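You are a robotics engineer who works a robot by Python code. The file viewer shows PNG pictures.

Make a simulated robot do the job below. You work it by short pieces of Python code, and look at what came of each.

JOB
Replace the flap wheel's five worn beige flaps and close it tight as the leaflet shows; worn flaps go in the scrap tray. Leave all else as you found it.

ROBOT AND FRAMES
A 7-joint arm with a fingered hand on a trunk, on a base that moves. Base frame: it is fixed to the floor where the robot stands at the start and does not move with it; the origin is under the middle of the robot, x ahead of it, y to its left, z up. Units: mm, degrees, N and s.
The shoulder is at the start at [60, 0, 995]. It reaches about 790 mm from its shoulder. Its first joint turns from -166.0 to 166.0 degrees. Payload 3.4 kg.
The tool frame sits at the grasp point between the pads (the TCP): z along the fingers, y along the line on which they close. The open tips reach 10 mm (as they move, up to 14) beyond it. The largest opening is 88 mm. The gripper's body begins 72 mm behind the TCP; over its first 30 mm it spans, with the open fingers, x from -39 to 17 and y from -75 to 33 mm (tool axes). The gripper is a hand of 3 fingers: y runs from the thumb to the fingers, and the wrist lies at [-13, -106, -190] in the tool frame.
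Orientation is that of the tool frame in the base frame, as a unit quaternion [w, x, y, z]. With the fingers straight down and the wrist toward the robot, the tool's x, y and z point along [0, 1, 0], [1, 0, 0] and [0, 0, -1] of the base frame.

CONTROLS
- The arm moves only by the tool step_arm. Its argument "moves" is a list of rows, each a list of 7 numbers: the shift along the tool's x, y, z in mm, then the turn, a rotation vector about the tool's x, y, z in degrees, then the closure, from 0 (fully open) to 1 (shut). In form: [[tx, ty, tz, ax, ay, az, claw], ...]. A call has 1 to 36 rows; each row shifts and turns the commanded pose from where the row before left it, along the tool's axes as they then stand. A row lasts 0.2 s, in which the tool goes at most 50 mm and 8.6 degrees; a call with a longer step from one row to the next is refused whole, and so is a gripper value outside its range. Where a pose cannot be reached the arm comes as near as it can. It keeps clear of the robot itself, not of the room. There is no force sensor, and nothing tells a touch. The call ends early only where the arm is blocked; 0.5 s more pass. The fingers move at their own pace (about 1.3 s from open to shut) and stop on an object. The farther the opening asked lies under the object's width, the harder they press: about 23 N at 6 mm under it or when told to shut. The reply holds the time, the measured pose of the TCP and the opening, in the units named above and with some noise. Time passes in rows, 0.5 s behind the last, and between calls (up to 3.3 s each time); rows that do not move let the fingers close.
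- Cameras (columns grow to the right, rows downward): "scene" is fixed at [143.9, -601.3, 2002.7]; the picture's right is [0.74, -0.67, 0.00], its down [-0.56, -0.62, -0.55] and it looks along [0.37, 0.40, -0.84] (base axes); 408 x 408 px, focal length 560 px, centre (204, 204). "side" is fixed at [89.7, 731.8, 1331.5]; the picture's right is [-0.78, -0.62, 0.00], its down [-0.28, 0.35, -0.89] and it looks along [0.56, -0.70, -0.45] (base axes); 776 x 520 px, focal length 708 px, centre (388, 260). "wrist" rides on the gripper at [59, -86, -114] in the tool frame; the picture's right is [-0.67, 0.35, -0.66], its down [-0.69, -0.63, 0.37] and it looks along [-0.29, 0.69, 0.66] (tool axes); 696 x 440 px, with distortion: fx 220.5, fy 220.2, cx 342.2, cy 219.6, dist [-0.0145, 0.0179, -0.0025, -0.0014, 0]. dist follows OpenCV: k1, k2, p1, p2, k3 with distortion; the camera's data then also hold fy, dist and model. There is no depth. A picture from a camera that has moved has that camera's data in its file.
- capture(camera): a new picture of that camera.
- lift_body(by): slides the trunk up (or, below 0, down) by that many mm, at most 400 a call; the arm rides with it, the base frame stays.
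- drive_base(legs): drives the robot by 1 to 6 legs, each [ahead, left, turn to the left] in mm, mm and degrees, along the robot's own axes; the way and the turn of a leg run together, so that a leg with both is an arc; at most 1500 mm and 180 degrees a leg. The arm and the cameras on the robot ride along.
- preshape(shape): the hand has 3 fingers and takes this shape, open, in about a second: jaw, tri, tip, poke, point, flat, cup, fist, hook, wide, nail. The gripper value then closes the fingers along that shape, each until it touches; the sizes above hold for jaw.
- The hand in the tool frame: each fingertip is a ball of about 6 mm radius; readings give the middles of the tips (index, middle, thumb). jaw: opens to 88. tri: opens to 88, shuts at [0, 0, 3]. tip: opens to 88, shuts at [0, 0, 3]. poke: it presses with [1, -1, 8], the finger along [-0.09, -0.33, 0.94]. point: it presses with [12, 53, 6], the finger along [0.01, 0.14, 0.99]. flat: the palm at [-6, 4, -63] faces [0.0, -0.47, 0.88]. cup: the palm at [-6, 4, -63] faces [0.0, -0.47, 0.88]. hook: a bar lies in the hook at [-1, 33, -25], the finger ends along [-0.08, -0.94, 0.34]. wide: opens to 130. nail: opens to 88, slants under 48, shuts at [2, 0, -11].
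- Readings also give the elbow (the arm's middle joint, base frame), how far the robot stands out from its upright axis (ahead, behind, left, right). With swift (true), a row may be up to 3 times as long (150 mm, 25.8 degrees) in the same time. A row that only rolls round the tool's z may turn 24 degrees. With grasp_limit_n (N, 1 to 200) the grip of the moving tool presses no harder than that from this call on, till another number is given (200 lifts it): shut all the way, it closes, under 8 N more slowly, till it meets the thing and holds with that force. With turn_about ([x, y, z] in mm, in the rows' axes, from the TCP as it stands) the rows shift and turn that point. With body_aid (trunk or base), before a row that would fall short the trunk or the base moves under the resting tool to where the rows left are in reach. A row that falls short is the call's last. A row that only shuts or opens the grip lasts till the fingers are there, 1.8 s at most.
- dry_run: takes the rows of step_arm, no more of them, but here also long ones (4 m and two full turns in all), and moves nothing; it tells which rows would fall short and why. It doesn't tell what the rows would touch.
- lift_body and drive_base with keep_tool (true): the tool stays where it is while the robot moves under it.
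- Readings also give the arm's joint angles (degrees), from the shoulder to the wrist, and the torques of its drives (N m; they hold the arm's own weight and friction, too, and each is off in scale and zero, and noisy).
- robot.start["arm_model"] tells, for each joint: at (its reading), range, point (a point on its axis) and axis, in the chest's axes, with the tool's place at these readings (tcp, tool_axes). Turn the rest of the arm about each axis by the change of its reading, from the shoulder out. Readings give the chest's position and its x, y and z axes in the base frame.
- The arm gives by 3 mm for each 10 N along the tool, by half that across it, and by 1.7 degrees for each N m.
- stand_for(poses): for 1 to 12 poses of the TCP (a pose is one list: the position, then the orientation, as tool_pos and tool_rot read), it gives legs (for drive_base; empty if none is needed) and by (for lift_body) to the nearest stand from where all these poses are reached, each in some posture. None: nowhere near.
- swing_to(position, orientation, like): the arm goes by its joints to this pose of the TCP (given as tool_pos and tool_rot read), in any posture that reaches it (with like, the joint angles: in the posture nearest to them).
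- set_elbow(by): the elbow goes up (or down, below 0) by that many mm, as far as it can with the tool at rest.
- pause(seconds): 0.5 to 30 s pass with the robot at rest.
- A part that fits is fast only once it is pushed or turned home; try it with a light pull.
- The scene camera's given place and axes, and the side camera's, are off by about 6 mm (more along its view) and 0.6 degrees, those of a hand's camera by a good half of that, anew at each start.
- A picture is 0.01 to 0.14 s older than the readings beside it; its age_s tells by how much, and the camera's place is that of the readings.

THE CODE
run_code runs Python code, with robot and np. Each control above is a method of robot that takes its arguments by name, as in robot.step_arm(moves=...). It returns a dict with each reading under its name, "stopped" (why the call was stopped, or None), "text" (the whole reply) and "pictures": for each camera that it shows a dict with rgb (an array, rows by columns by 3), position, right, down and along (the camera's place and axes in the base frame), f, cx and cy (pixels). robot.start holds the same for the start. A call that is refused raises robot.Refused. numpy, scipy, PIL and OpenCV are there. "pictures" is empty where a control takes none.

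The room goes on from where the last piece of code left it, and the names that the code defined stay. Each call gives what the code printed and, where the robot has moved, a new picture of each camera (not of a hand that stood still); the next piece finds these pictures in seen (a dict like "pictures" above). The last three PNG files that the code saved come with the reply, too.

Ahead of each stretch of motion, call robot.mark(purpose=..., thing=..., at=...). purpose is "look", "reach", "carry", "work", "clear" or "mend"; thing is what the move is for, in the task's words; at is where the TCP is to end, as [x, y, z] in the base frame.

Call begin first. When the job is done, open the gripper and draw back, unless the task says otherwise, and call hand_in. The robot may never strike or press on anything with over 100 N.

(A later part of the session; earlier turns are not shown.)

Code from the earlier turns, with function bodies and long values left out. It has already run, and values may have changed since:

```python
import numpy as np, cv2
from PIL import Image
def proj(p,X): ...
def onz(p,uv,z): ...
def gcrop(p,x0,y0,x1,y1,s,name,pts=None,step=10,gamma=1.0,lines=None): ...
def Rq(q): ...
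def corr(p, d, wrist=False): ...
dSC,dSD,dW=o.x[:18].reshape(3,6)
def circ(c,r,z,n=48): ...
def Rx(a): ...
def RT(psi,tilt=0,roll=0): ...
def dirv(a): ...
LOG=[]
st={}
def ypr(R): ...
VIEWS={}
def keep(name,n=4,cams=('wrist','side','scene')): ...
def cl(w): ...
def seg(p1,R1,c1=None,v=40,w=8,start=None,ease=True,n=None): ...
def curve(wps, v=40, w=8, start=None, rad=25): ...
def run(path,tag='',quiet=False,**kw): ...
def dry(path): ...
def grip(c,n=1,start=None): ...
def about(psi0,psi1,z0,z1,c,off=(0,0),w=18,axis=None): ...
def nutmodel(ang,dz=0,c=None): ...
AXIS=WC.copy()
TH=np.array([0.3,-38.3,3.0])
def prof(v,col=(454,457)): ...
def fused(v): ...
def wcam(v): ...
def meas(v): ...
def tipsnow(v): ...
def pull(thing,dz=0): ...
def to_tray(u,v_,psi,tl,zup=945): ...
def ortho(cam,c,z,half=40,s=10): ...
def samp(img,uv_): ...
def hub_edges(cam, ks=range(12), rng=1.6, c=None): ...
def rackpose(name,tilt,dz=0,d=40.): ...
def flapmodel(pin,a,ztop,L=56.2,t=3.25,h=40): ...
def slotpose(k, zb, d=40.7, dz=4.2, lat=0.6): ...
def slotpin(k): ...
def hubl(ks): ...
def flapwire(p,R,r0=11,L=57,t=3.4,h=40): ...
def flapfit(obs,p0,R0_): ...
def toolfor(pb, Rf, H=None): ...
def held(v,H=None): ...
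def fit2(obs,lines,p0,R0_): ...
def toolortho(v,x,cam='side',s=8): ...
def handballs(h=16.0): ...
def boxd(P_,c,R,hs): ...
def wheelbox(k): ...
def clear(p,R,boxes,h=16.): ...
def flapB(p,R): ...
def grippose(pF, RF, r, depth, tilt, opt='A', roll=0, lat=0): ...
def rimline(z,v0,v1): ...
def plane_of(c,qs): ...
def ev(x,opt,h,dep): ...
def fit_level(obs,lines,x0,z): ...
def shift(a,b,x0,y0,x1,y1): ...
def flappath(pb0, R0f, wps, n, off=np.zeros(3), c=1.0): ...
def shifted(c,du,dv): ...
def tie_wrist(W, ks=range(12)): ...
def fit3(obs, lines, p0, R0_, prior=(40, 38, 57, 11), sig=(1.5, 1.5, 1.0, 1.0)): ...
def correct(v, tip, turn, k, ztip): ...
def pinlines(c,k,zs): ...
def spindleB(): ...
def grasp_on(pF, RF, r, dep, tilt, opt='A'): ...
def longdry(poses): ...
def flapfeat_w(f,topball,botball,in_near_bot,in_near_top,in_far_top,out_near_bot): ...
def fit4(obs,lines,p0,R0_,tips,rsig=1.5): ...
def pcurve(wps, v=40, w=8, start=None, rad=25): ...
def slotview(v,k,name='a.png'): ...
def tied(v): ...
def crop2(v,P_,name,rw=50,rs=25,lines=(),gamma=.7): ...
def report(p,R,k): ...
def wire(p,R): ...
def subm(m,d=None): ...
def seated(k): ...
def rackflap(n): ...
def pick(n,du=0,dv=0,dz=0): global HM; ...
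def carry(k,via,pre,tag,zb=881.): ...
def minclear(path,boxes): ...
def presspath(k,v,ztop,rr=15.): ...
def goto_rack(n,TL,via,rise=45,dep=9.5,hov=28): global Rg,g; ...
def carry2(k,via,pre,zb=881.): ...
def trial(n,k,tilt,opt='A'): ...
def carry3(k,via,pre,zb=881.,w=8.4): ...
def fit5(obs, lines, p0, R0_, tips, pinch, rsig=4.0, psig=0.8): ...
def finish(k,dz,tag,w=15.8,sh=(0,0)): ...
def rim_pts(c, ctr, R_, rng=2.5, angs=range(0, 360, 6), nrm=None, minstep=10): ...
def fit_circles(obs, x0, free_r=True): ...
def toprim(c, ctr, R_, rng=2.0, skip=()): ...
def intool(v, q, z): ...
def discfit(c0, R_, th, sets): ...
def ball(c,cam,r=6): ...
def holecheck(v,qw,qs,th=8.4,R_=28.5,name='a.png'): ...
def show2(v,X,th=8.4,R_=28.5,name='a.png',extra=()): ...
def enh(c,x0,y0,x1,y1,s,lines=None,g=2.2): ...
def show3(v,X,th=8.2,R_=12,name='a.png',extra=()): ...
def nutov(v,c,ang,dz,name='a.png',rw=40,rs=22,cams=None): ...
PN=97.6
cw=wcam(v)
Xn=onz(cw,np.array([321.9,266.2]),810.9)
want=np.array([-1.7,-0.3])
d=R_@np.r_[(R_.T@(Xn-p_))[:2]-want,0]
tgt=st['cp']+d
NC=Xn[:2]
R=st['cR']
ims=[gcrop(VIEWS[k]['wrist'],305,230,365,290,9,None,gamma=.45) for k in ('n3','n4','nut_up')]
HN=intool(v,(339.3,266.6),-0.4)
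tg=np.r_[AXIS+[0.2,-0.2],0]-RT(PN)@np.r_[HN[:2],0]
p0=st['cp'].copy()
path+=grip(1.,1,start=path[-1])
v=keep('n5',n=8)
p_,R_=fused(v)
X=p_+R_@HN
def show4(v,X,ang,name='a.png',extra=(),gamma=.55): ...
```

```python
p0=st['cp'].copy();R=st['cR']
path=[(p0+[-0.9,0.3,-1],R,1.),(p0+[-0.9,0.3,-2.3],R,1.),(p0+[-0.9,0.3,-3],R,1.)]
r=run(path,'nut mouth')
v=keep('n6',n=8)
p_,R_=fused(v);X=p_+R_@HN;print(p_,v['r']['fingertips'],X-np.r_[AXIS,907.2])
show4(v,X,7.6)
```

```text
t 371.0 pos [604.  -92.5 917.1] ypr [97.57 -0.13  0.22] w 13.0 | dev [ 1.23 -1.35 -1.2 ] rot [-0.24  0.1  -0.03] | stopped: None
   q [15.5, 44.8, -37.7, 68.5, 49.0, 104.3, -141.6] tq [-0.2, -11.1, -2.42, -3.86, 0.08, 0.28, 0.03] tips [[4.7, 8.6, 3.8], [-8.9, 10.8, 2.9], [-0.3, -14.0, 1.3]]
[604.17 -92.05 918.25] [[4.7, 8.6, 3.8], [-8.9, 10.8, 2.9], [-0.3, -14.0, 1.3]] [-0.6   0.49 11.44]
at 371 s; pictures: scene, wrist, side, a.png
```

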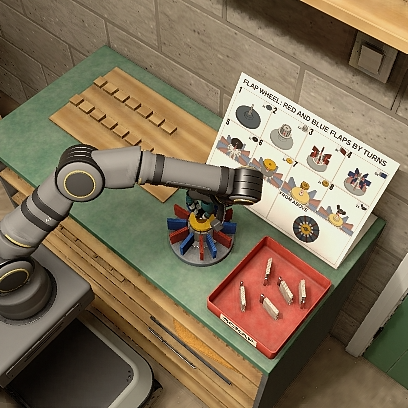

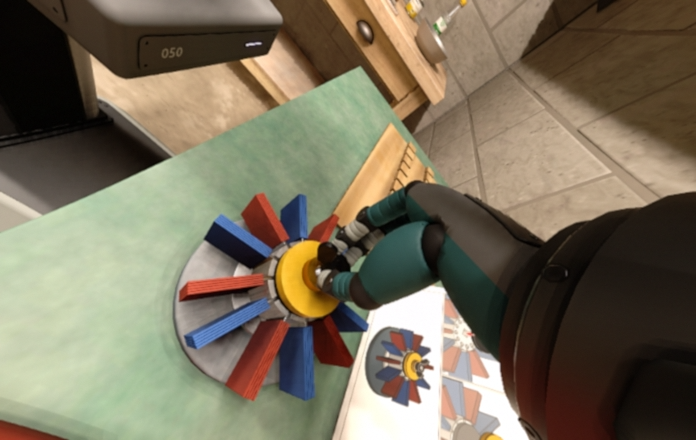

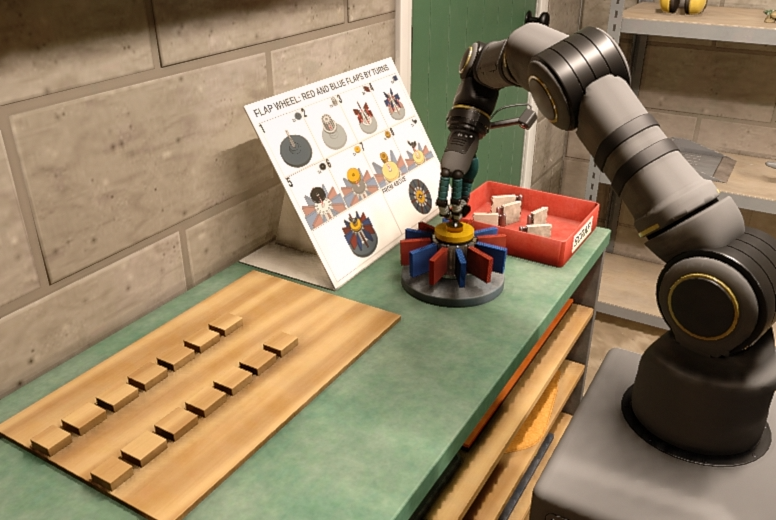

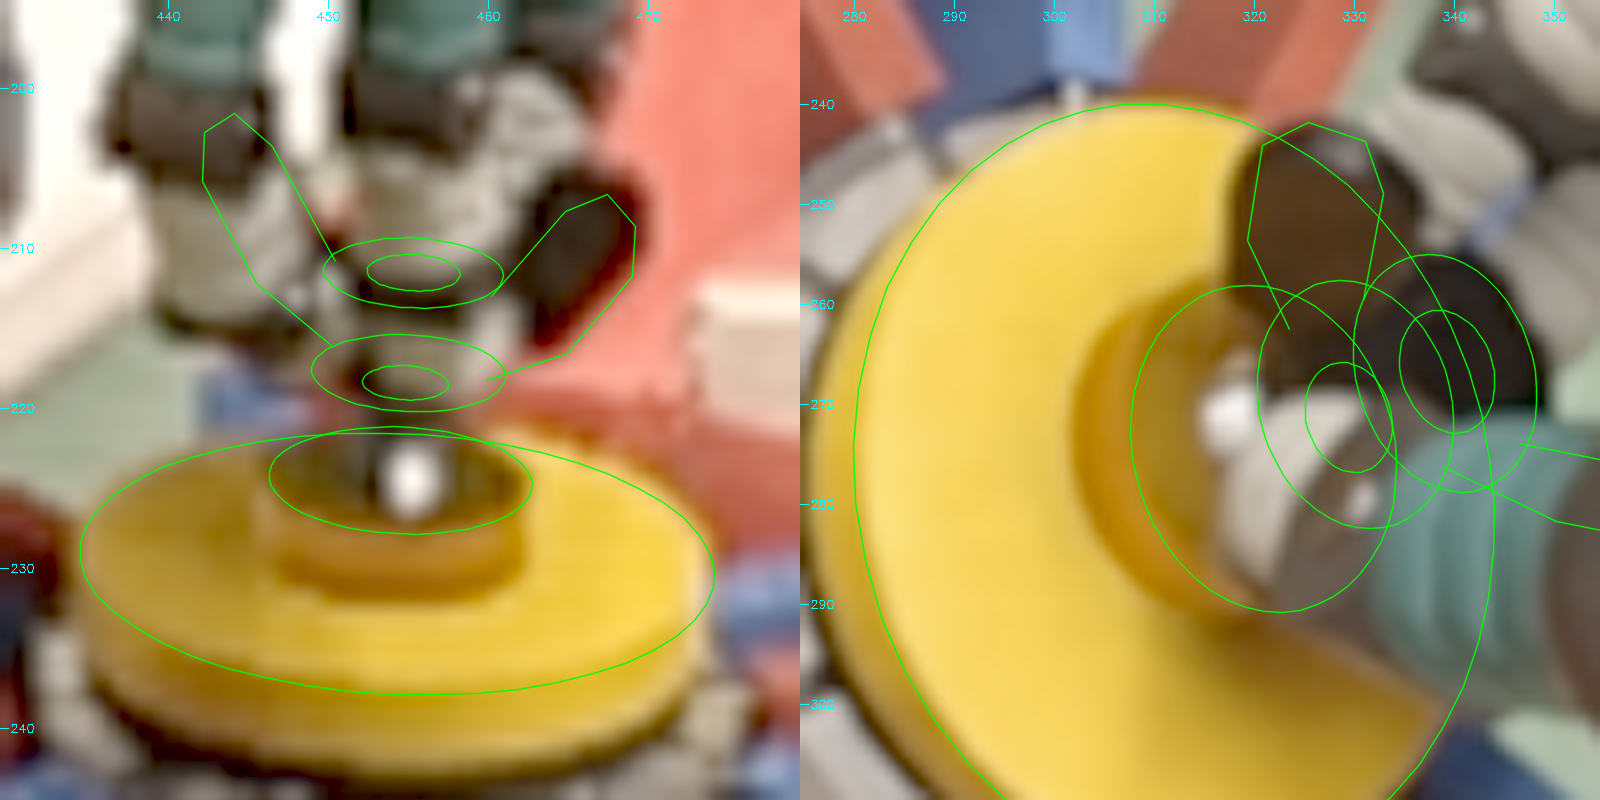

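```python
p0=st['cp'].copy();R=st['cR']
path=[(np.r_[p0[:2],z],R,1.) for z in (917.3,915.8,914.3,913.2,912.5,912.5)]
r=run(path,'nut on')
v=keep('n7',n=8)
p_,R_=fused(v);X=p_+R_@HN;print(p_,v['r']['fingertips'],X-np.r_[AXIS,907.2])
show4(v,X,7.6)
```

```text
t 372.4 pos [605.6 -92.1 913.9] ypr [97.57 -0.24  0.1 ] w 13.1 | dev [ 2.83 -0.95  1.4 ] rot [-0.13  0.22 -0.03] | stopped: None
   q [15.6, 45.2, -37.4, 69.0, 49.0, 103.6, -142.2] tq [0.02, -11.48, -3.09, -4.01, -0.02, 0.09, 0.08] tips [[4.7, 8.6, 3.8], [-8.9, 10.8, 2.9], [1.3, -13.3, 2.0]]
[604.62 -92.45 913.11] [[4.7, 8.6, 3.8], [-8.9, 10.8, 2.9], [1.3, -13.3, 2.0]] [-0.15  0.09  6.3 ]
at 372 s; pictures: scene, wrist, side, a.png
```

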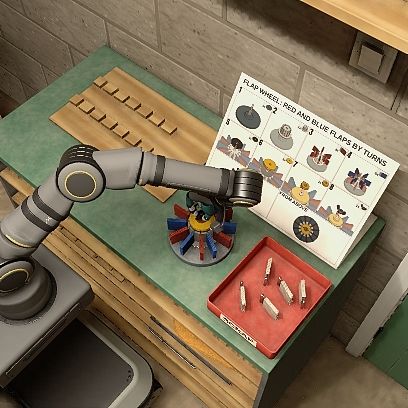

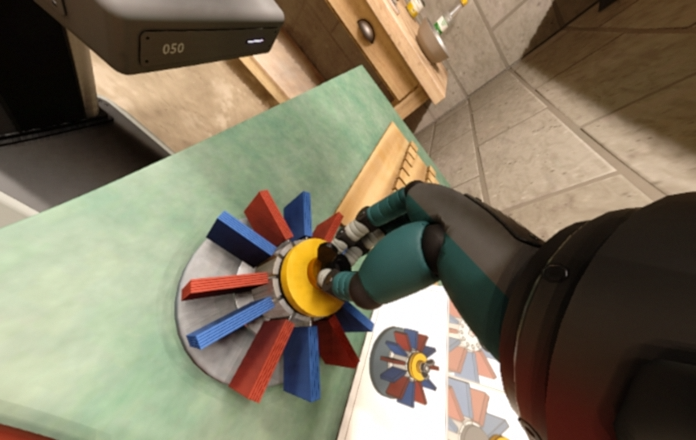

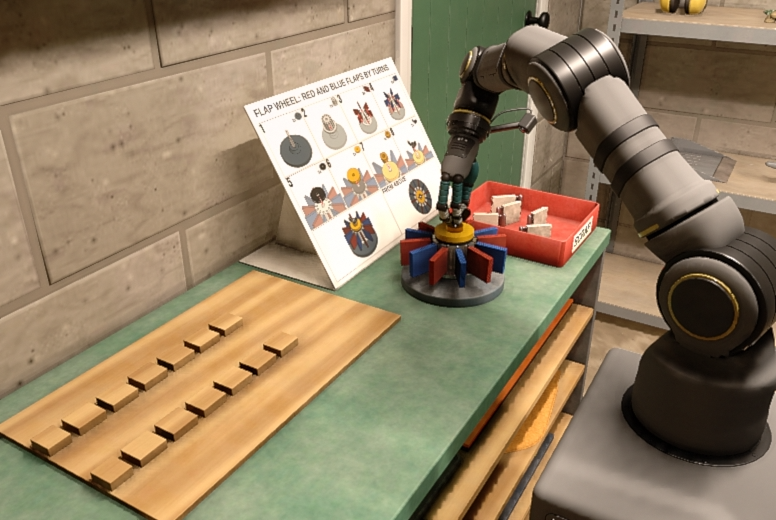

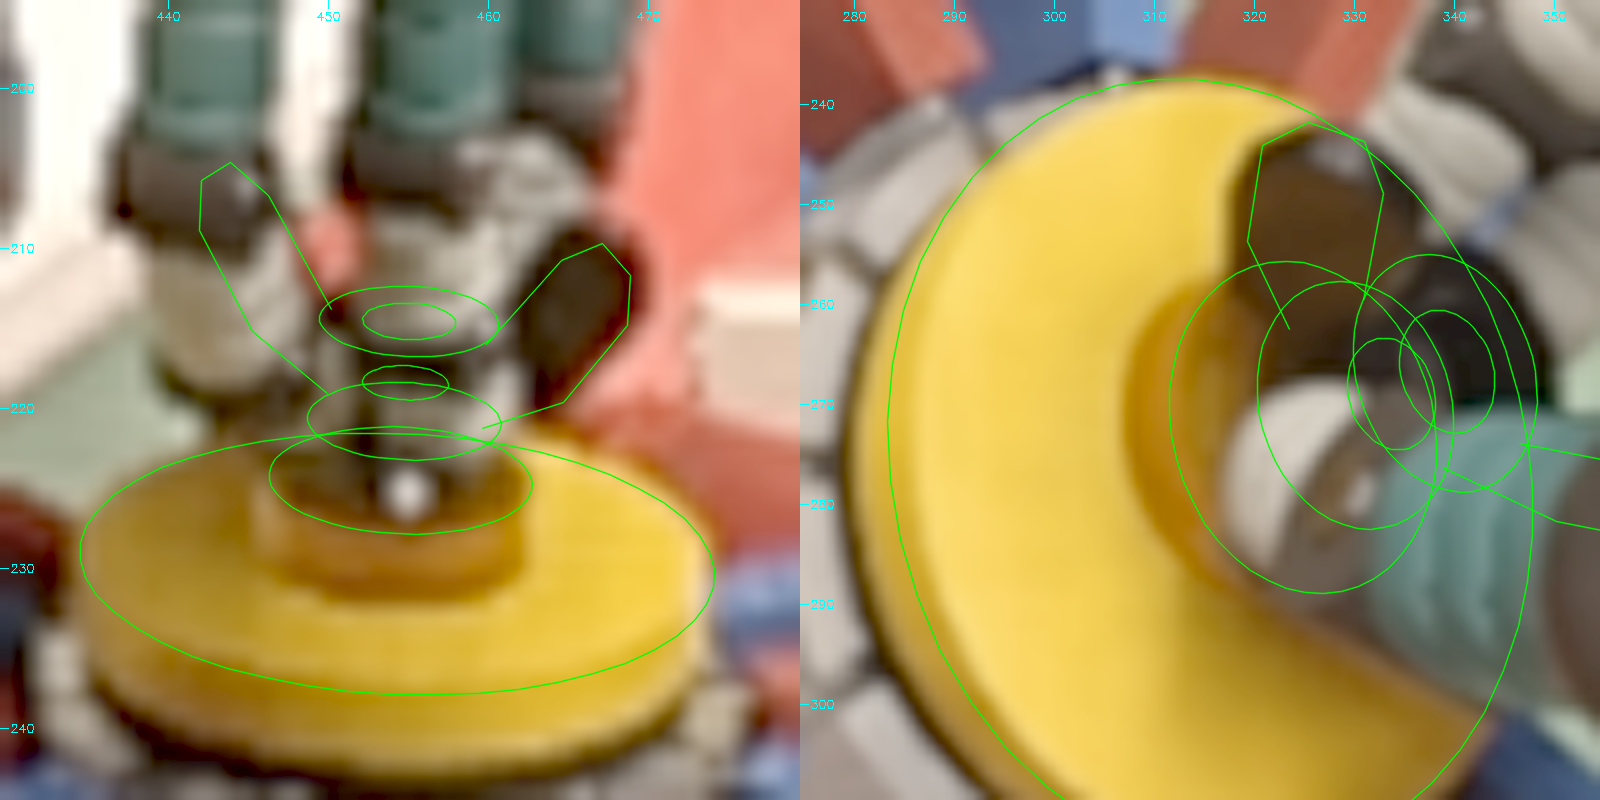

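```python
AXC=(st['cp']+st['cR']@np.r_[HN[:2],0])[:2];print(AXC,AXC-AXIS)
robot.mark(purpose='work',thing='wing nut',at=list(np.round(np.r_[AXC,911],1)))
p0=st['cp'].copy();R=st['cR']
path=[(np.r_[p0[:2],911.7],R,1.)]
path+=about(PN,-100,911.7,910.9,1.,off=HN[:2],w=16,axis=AXC)
dry(path)
r=run(path,'nut stroke 1')
v=keep('n8',n=8)
p_,R_=fused(v);X=p_+R_@HN;print(p_,v['r']['fingertips'],X-np.r_[AXIS,907.2])
show4(v,X,-10)
```

```text
[605.78 -91.36] [-2.   1.4]
every row is in reach
fingertips at the last pose, as now bent (base frame): [[614.0, -103.0, 907.0], [600.0, -103.0, 907.0], [614.0, -80.0, 908.0]]
t 376.0 pos [612.4 -94.1 911.6] ypr [-99.87  -0.26  -0.32] w 12.5 | dev [ 3.82 -1.62  0.7 ] rot [-0.36 -0.2   0.13] | stopped: None
   q [-42.3, 72.4, -95.1, 97.2, 41.8, 69.9, 56.2] tq [0.23, -8.14, -5.9, -0.96, -0.41, 0.51, 0.0] tips [[4.7, 8.6, 3.8], [-8.9, 10.8, 2.9], [0.8, -12.6, 2.6]]
[611.61 -94.11 911.36] [[4.7, 8.6, 3.8], [-8.9, 10.8, 2.9], [0.8, -12.6, 2.6]] [ 1.02 -0.24  4.55]
at 376 s; pictures: scene, wrist, side, a.png
```

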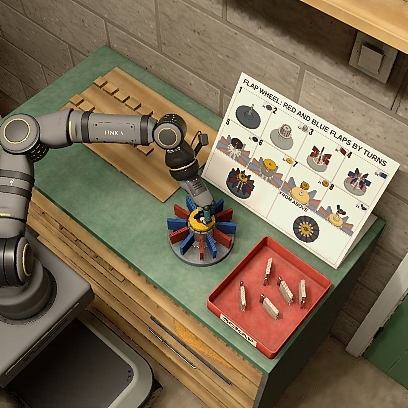

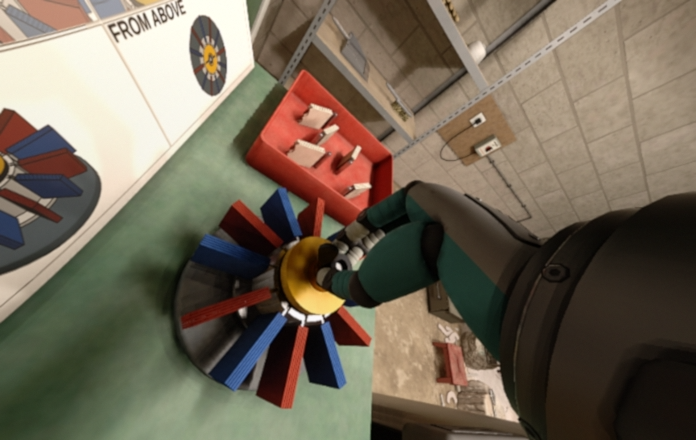

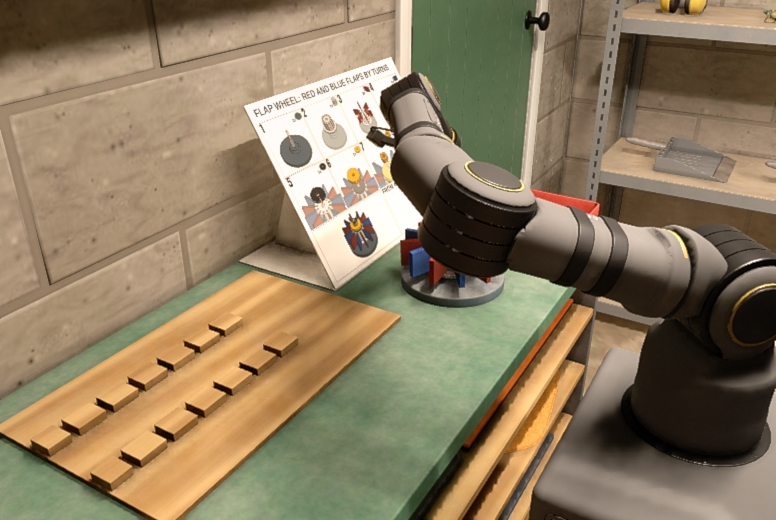

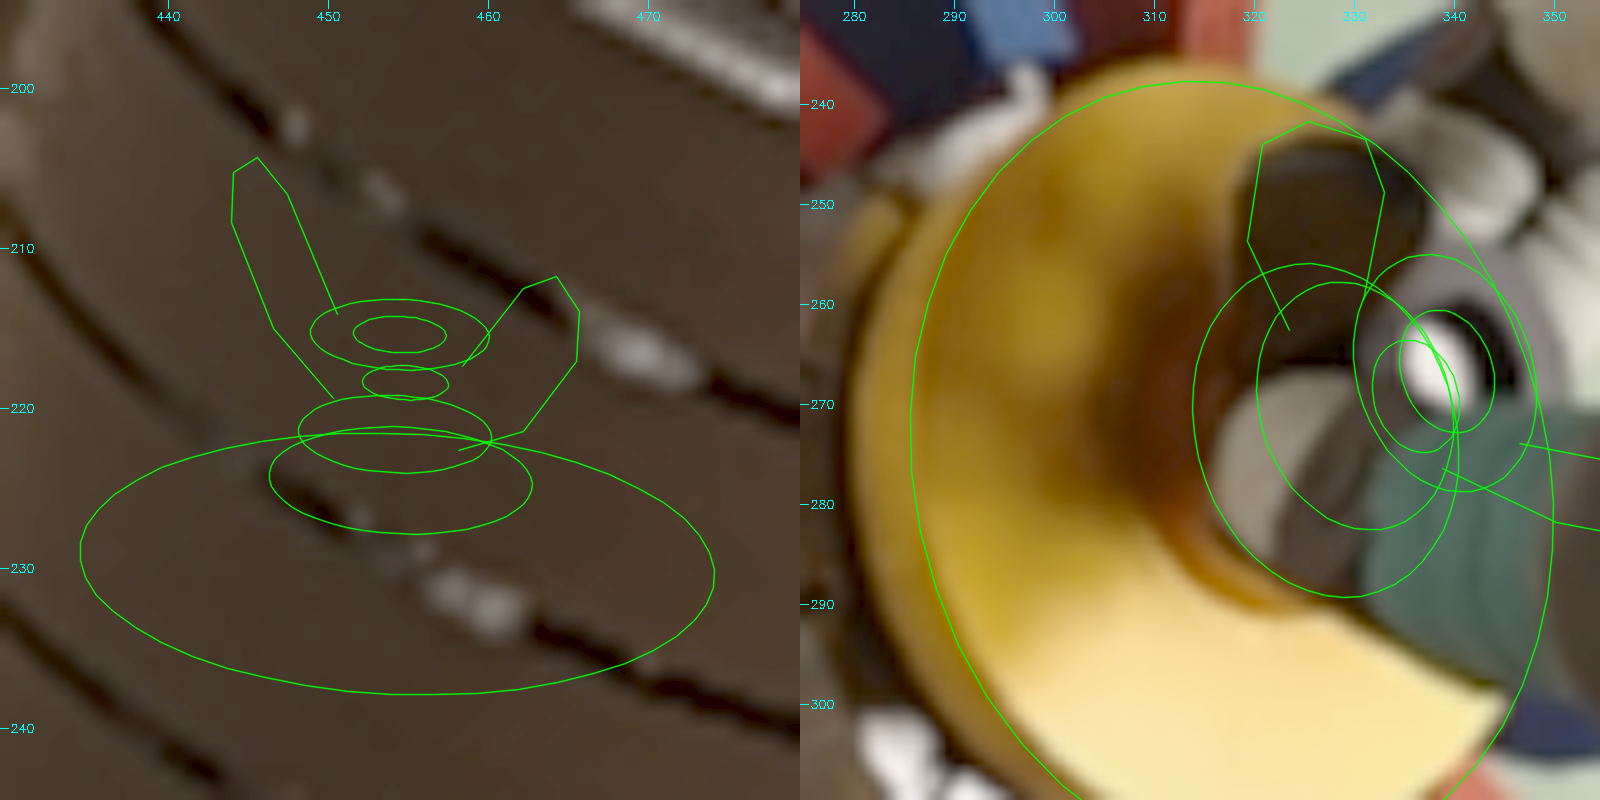

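```python
print(st['r']['elbow'],TH)
AX2=AXIS-np.array([1.8,-1.2])
robot.mark(purpose='reach',thing='wing nut',at=list(np.round(np.r_[AX2,917.5],1)))
p0=st['cp'].copy();path=grip(cl(64),1)
n=8;wt=np.r_[.5,np.ones(n-2),.5];S_=np.cumsum(wt)/wt.sum()
p1=np.r_[AX2,915.3]
for s in S_: path.append((p0+(p1-p0)*s,RT(-100+145*s),cl(64)))
dry(path)
r=run(path,'nut back 1')
v=keep('n9',n=8)
print(meas(v),v['r']['fingertips']);print(prof(v))
for k in ('overnut','spin1','spin2'): print(k,prof(VIEWS[k]))
show4(v,np.r_[AXIS,906.6+5.3],-10)
```

```text
[385.3, 226.7, 1075.5] [  0.3 -38.3   3. ]
every row is in reach
fingertips at the last pose, as now bent (base frame): [[611.0, -83.0, 911.0], [623.0, -91.0, 911.0], [599.0, -101.0, 912.0]]
t 379.6 pos [608.2 -93.6 913.4] ypr [45.18  0.11 -0.04] w 64.0 | dev [ 2.22 -2.04 -1.9 ] rot [-0.04 -0.11  0.18] | stopped: None
   q [4.3, 28.2, -46.9, 98.0, 61.6, 72.3, -110.7] tq [-0.08, -8.37, -2.26, -4.56, 0.14, 0.19, 0.06] tips [[4.8, 37.0, 4.0], [-9.4, 37.9, 3.1], [0.2, -38.4, 1.4]]
[607.94 -93.21 913.86] [[4.8, 37.0, 4.0], [-9.4, 37.9, 3.1], [0.2, -38.4, 1.4]]
[237. 240. 241. 240. 239. 239. 232. 174.  83.  18.  10.  18.  25.  24.  24.  24.  22.  17.  81. 181. 206. 146.  80. 109. 133. 132. 112.]
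overnut [242. 244. 245. 243. 241. 239. 236. 234. 225. 207. 174.  89.  62.  78. 106.  54.  15.  18.  17.  17.  16.  25.  71. 122. 132. 135. 119.]
spin1 [225. 227. 229. 229. 228. 230. 220. 120.  30.   9.   9.  26.  26.  26.  27.  26.  24.  18.  93. 199. 195.  96.  50. 104. 138. 141. 125.]
spin2 [238. 236. 237. 237. 230. 226. 201. 103.  29.  23.  25.  31.  26.  25.  26.  26.  23.  22. 100. 207. 210. 139.  80. 125. 171. 174. 154.]
at 380 s; pictures: scene, wrist, side, a.png
```

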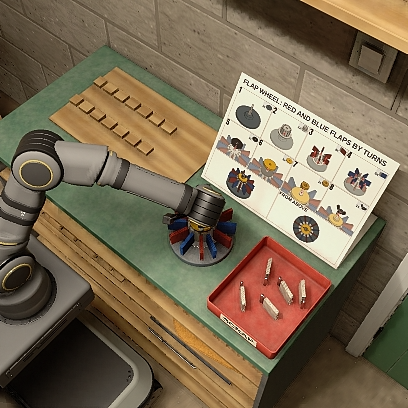

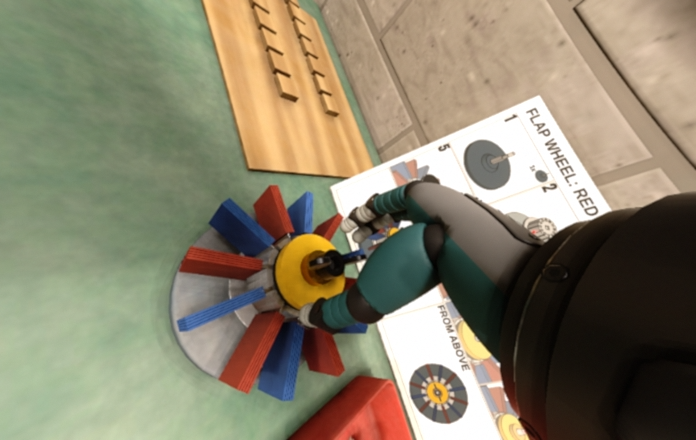

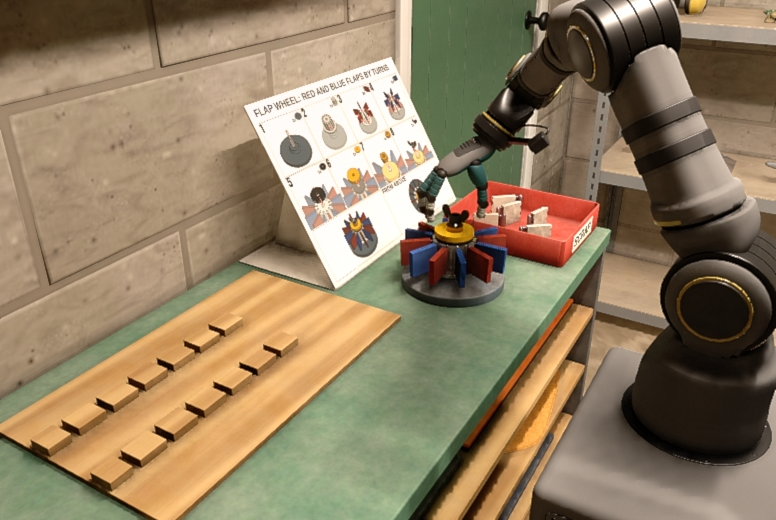

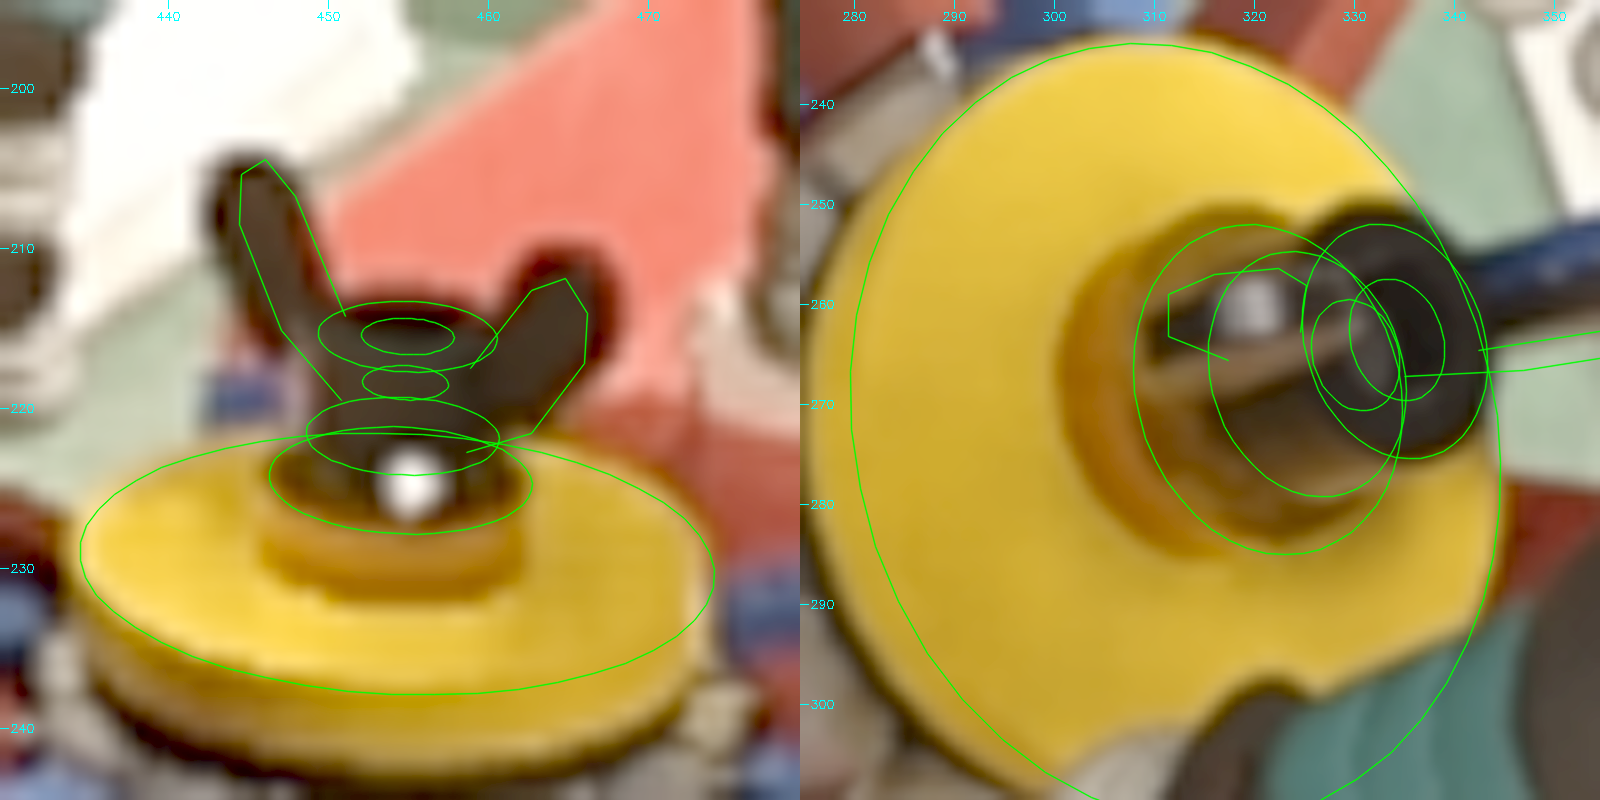

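```python
def spinc(th0,th1,z0,z1,psi,rho=20.,per=12):
    n=int(np.ceil(abs(th1-th0)/360*per));R=RT(psi)
    return [(np.r_[AX2,z0+(z1-z0)*s]+rho*dirv(th0+(th1-th0)*s)-R@TH,R,cl(64)) for s in np.arange(1,n+1)/n]
def thumbc(th,rho,z,psi): R=RT(psi);return [(np.r_[AX2,z]+rho*dirv(th)-R@TH,R,cl(64))]
path=thumbc(223,31,913.5,45)+thumbc(214,22,914.5,45)+thumbc(197,20,914.7,45)+spinc(197,193-540,914.7,913.0,45)
robot.mark(purpose='work',thing='wing nut',at=list(np.round(path[-1][0],1)))
dry(path)
r=run(path,'nut spin 1')
v=keep('n10',n=8)
print(meas(v),np.round(tipsnow(v)[2]-np.r_[AXIS,0],1));print(prof(v))
show4(v,np.r_[AXIS,906.6+3.4],-10)
```

```text
every row is in reach
fingertips at the last pose, as now bent (base frame): [[678.0, -32.0, 911.0], [688.0, -41.0, 912.0], [628.0, -89.0, 913.0]]
t 384.5 pos [655.3 -58.9 915.1] ypr [44.97  0.04  0.11] w 61.1 | dev [ 2.54  1.29 -0.9 ] rot [-0.11  0.04 -0.03] | stopped: None
   q [0.9, 33.0, -45.1, 90.8, 64.3, 70.8, -103.5] tq [0.66, -9.75, -3.26, -4.29, 0.18, -0.34, -0.09] tips [[4.8, 37.0, 4.0], [-9.4, 37.9, 3.1], [0.1, -34.8, 3.4]]
[655.33 -59.62 915.18] [ 22.9   8.6 911.8]
[227. 230. 232. 230. 229. 229. 230. 229. 209. 110.  22.  19.  41.  23.  15.  17.  16.  15.  10.  60. 139. 156.  90.  89. 118. 118. 101.]
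at 385 s; pictures: scene, wrist, side, a.png
```

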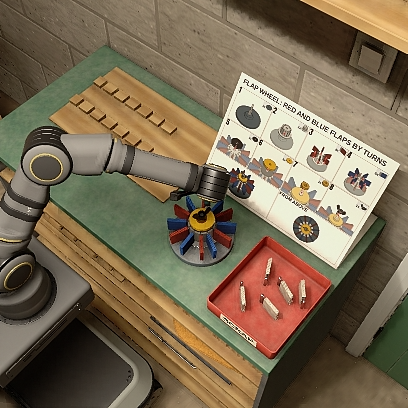

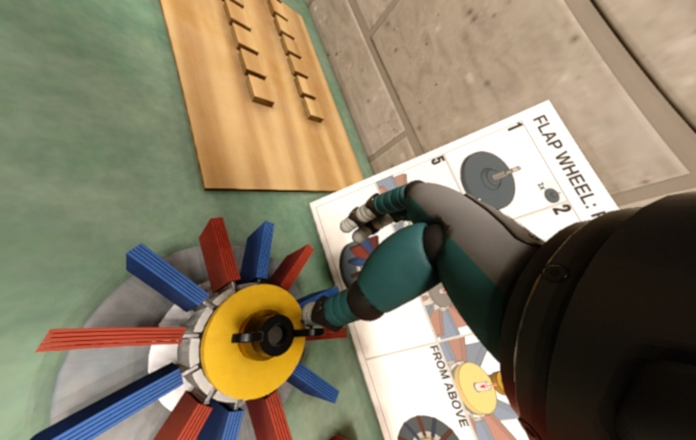

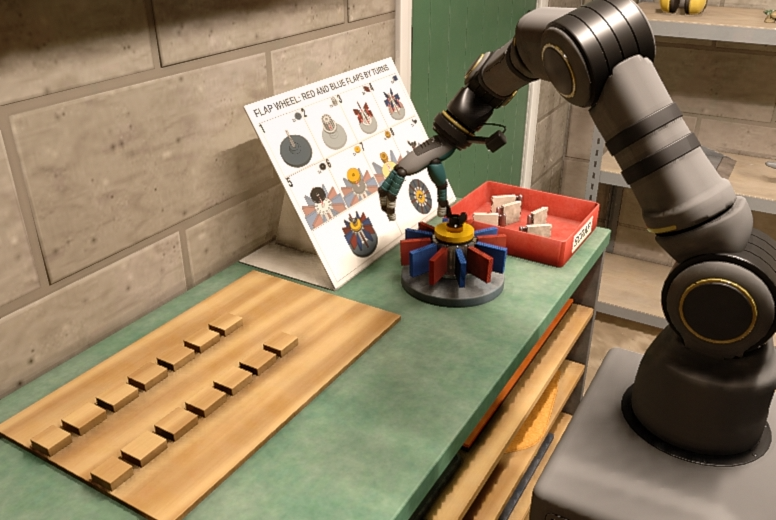

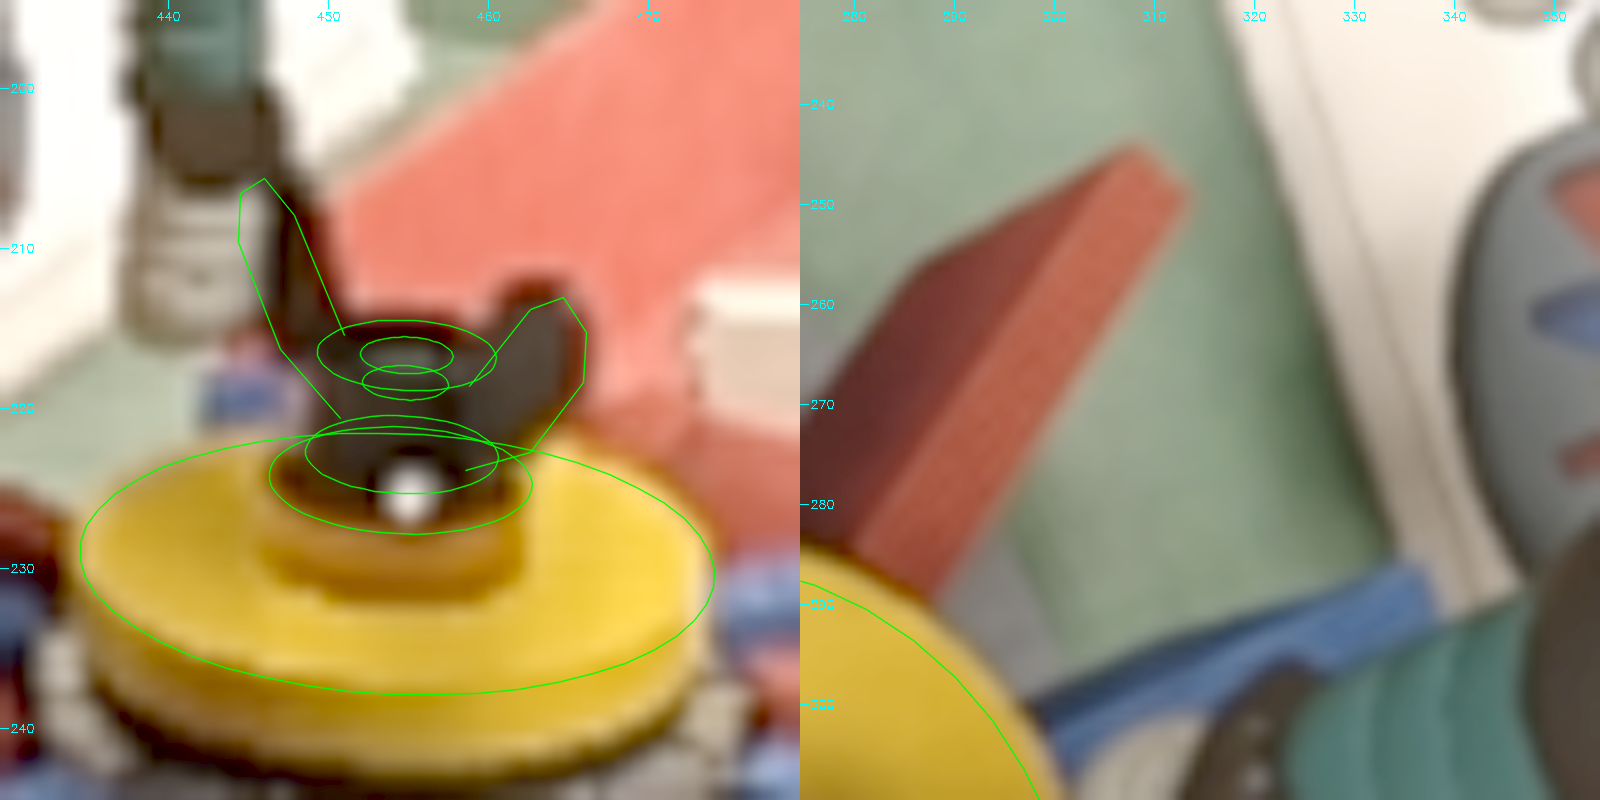

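```python
def topedge(v):
    g=prof(v);hi=np.median(g[2:7]);h=(hi+20)/2
    for i in range(4,20):
        if g[i]>=h>g[i+1]: return 205+i+(g[i]-h)/(g[i]-g[i+1])
print([round(topedge(VIEWS[k]),2) for k in ('overnut','spin1','spin2','n9','n10')])
path=spinc(-347,-347-510,913.3,911.4,45)
robot.mark(purpose='work',thing='wing nut',at=list(np.round(path[-1][0],1)))
dry(path)
r=run(path,'nut spin 2')
v=keep('n11',n=8)
print(meas(v),np.round(tipsnow(v)[2]-np.r_[AXIS,0],1));print(prof(v),topedge(v))
def show5(v,dz,ang,name='a.png',gamma=.55):
    cw=wcam(v);cs=shifted(corr(v['side'],dSD),0,.5)
    sp=[circ(AXIS,12.3,897.3)]+nutmodel(ang,dz,AXIS)
    u_,v_=proj(cw,np.r_[AXIS,905])[0]
    a=gcrop(cs,430,195,480,245,16,None,gamma=gamma,lines=[proj(cs,l) for l in sp])
    b=gcrop(cw,round(u_)-50,round(v_)-50,round(u_)+50,round(v_)+50,8,None,gamma=gamma,lines=[proj(cw,l) for l in sp])
    Image.fromarray(np.hstack([a,b])).save(name)
show5(v,0.7,12);show5(VIEWS['n10'],2.8,-18,'b.png')
```

```text
[np.float64(215.51), np.float64(211.96), np.float64(211.78), np.float64(212.49), np.float64(213.85)]
every row is in reach
fingertips at the last pose, as now bent (base frame): [[644.0, -50.0, 909.0], [654.0, -59.0, 910.0], [596.0, -106.0, 910.0]]
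t 389.3 pos [622.  -80.4 912.7] ypr [45.08 -0.   -0.  ] w 65.4 | dev [ 3.35 -2.07 -1.7 ] rot [0.   0.   0.08] | stopped: None
   q [2.8, 28.9, -46.0, 96.9, 62.2, 71.2, -108.6] tq [-0.66, -9.64, -2.23, -3.89, 0.05, 0.51, 0.22] tips [[4.8, 37.0, 4.0], [-9.4, 37.9, 3.1], [-1.7, -41.0, 2.5]]
[621.43 -79.85 913.24] [-14.1 -17.3 910.8]
[225. 227. 227. 226. 225. 225. 224. 225. 225. 216. 121.  54.  77.  76.  36.  16.  19.  19.  18.  17.  16.  23.  57. 100. 121. 119. 101.] 214.9842105263158
at 390 s; pictures: scene, wrist, side, a.png, b.png
```

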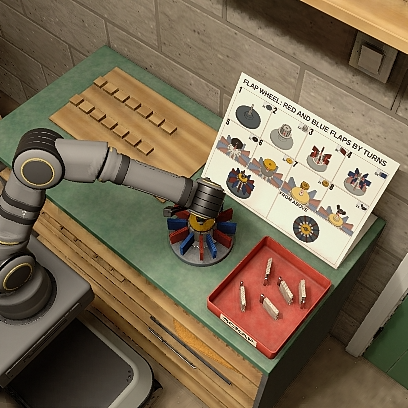

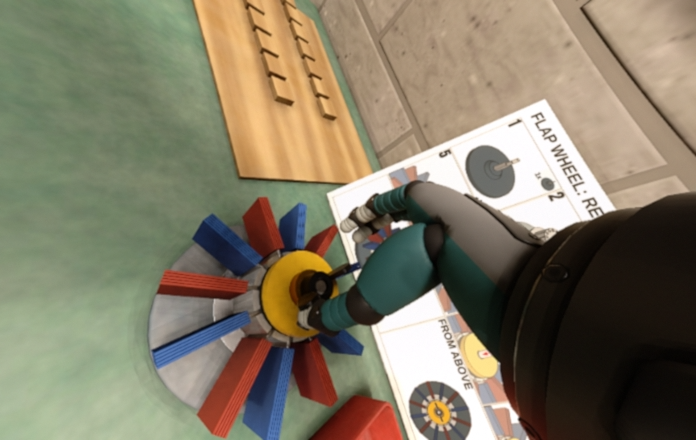

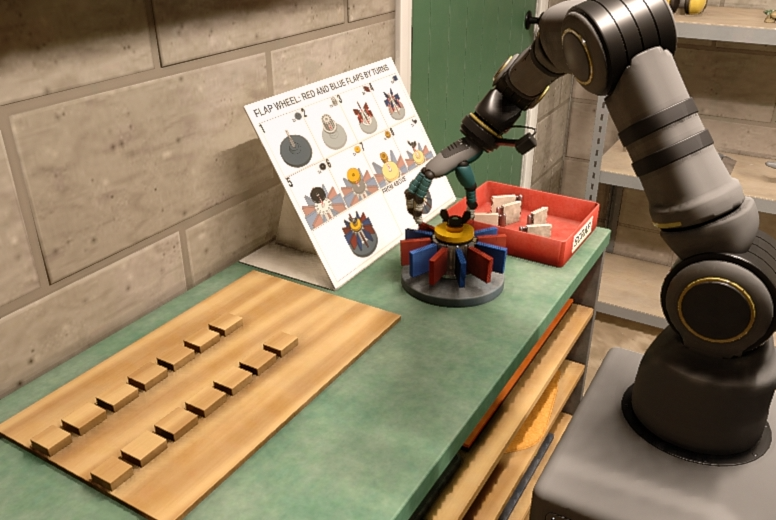

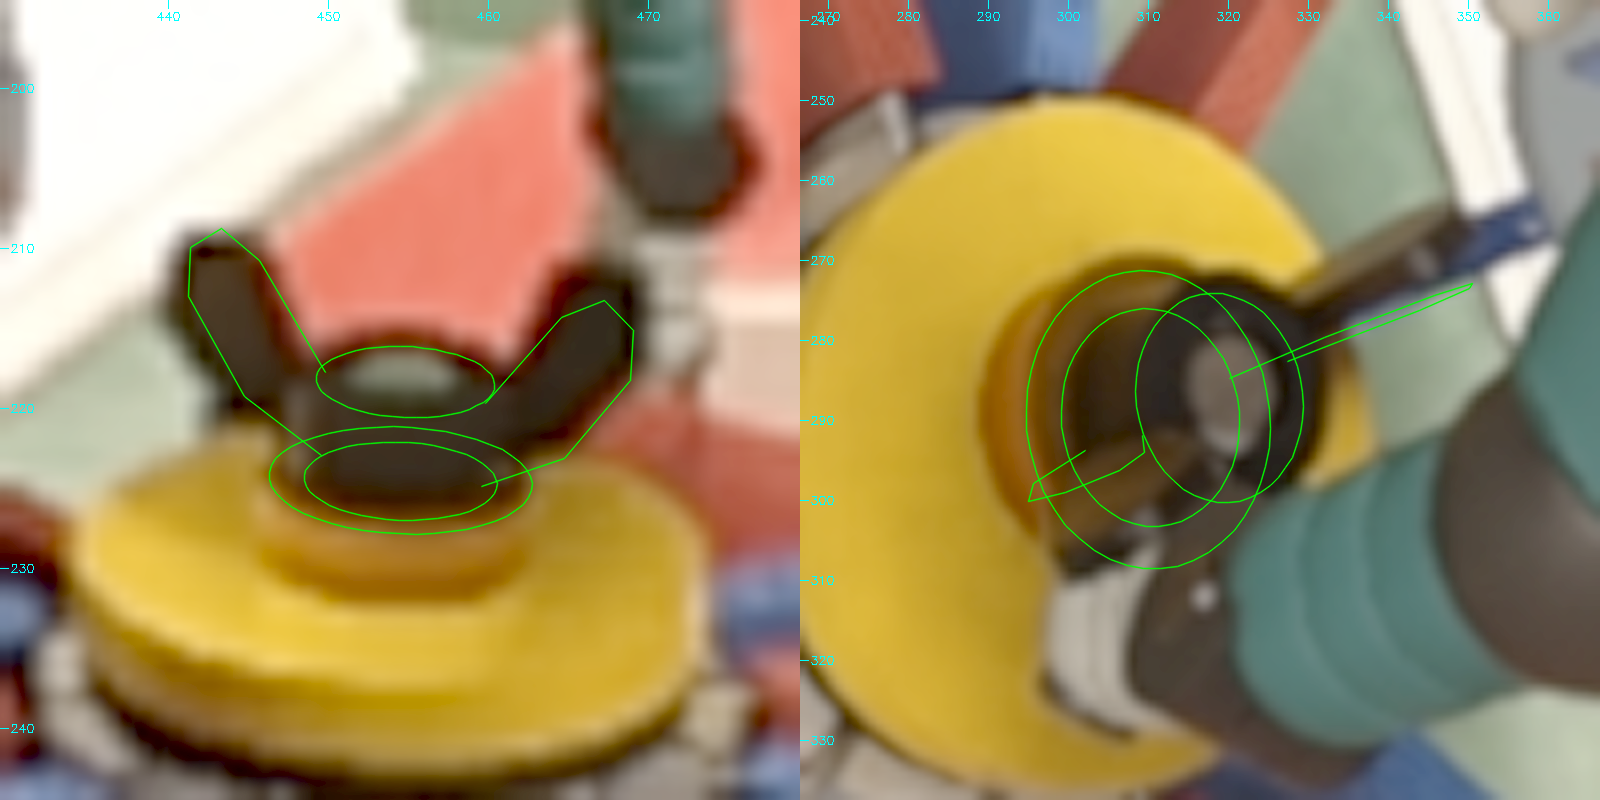

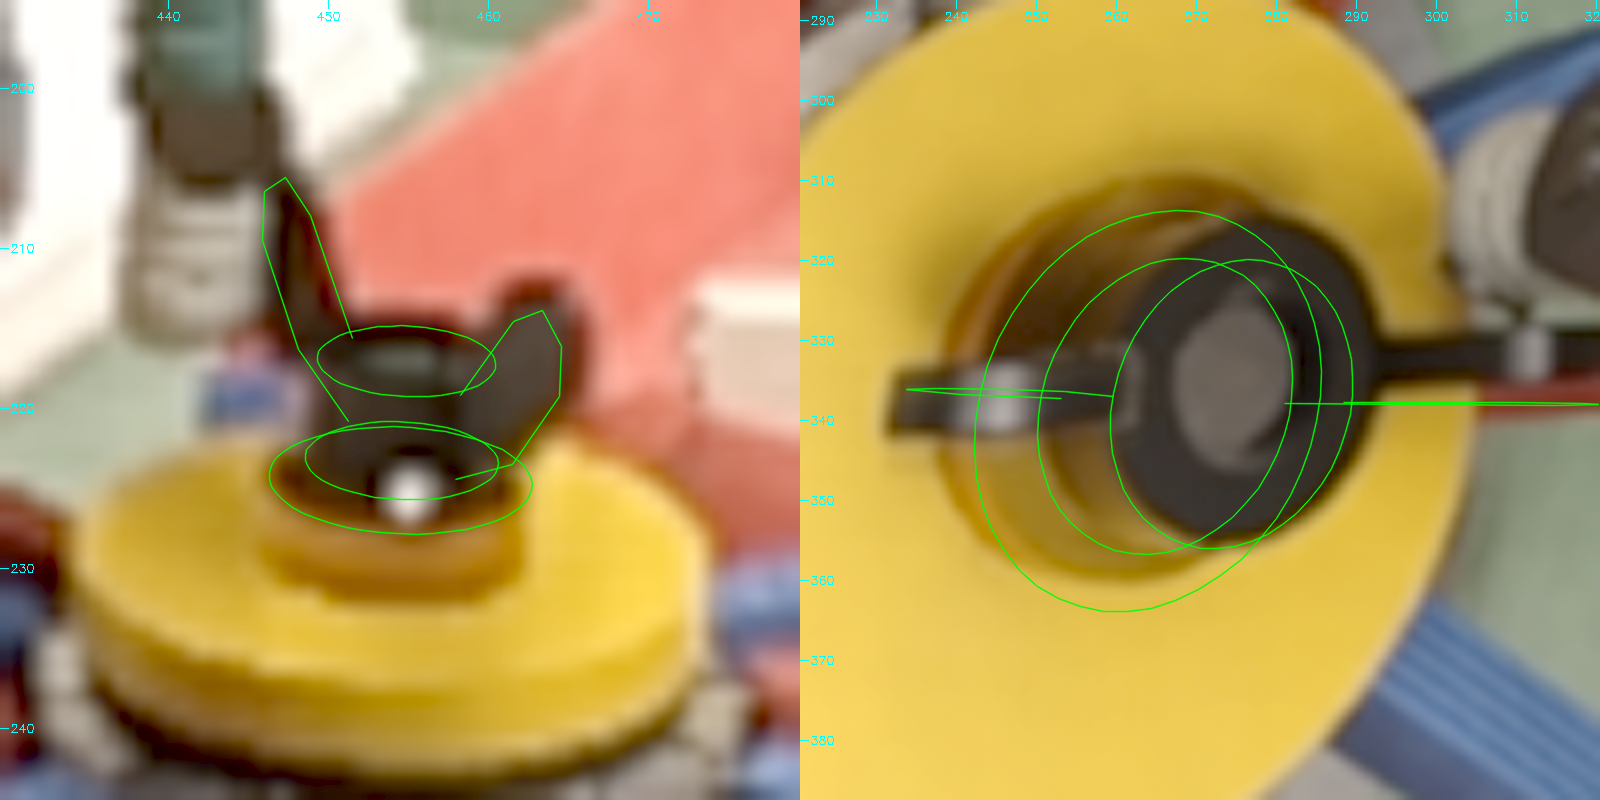

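```python
path=spinc(-857,-857-125,911.4,911.0,45,per=14)
robot.mark(purpose='work',thing='wing nut',at=list(np.round(path[-1][0],1)))
r=run(path,'nut spin 3')
v=keep('n12',n=8)
T=tipsnow(v)[2]-np.r_[AXIS,0];print(meas(v),np.round(T,1),np.degrees(np.arctan2(T[1],T[0])));print(prof(v),topedge(v))
show5(v,0.4,75)
for t,r in LOG[:14]: print(t,np.round(ypr(Rq(r['tool_rot'])),1),[r[k] for k in r if 'torq' in k])
```

```text
t 391.5 pos [630.3 -46.2 913.9] ypr [44.97 -0.   -0.  ] w 62.8 | dev [-0.19 -1.31 -0.1 ] rot [ 0.    0.   -0.03] | stopped: None
   q [-3.2, 27.3, -46.7, 99.2, 62.5, 67.6, -105.4] tq [-0.88, -8.56, -2.07, -4.47, 0.6, -0.03, 0.02] tips [[4.8, 37.0, 4.0], [-9.4, 37.9, 3.1], [2.2, -38.7, 2.3]]
[630.89 -46.72 913.57] [ -5.9  20.3 911.3] 106.10517077754314
[ 85.  82.  71.  49.  40.  39.  39.  42.  51.  74. 120. 127.  88.  94.  78.  56.  50.  47.  32.  17.   9.  23.  62.  96. 114. 115.  97.] 223.13333333333333
drive [ 7.5 -0.  -0. ] [[-0.18, -7.47, -1.32, -4.8, 0.18, -0.19, 0.08]]
over nut [13.2 -0.1 -0.1] [[-0.46, -6.54, -0.8, -5.04, 0.1, -0.09, 0.14]]
grip nut [13.2 -0.1 -0.1] [[-0.01, -7.75, -1.28, -4.17, 0.12, -0.03, 0.03]]
crack [37.9  0.1 -0.3] [[-0.55, -7.63, -0.62, -3.08, -0.14, 1.13, 0.18]]
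stroke1 [106.2   0.3  -0.5] [[1.88, -11.54, -3.2, -4.25, -0.73, 0.25, 0.1]]
back1 [-84.2  -0.3  -0. ] [[-0.24, -7.66, -5.04, -3.45, -0.25, -0.22, 0.02]]
stroke2 [102.2   0.2   0. ] [[0.33, -11.3, -1.57, -3.39, -0.25, 1.35, 0.17]]
stroke3 [100.2  -0.    0.2] [[-1.15, -12.59, -0.17, -6.32, 0.95, -0.78, -0.3]]
pull1 [100.2  -0.    0.1] [[-1.29, -15.69, -0.18, -7.53, 1.3, -0.6, -0.18]]
back3 [-87.9  -0.1   0.1] [[-0.12, -7.14, -5.25, -3.8, -0.31, -0.2, 0.11]]
stroke4 [100.1   0.3   0.3] [[0.01, -14.89, -1.43, -6.6, 0.59, 0.23, -0.08]]
stroke [99.8 -0.   0.1] [[0.48, -14.63, -2.17, -6.41, 0.27, 0.26, -0.07]]
stroke [100.    0.1   0. ] [[0.6, -14.72, -2.11, -6.6, 0.2, 0.15, -0.05]]
spin1 [39.9  0.2 -0.1] [[-0.45, -10.2, -1.15, -4.48, 0.25, -0.01, 0.15]]
at 392 s; pictures: scene, wrist, side, a.png
```

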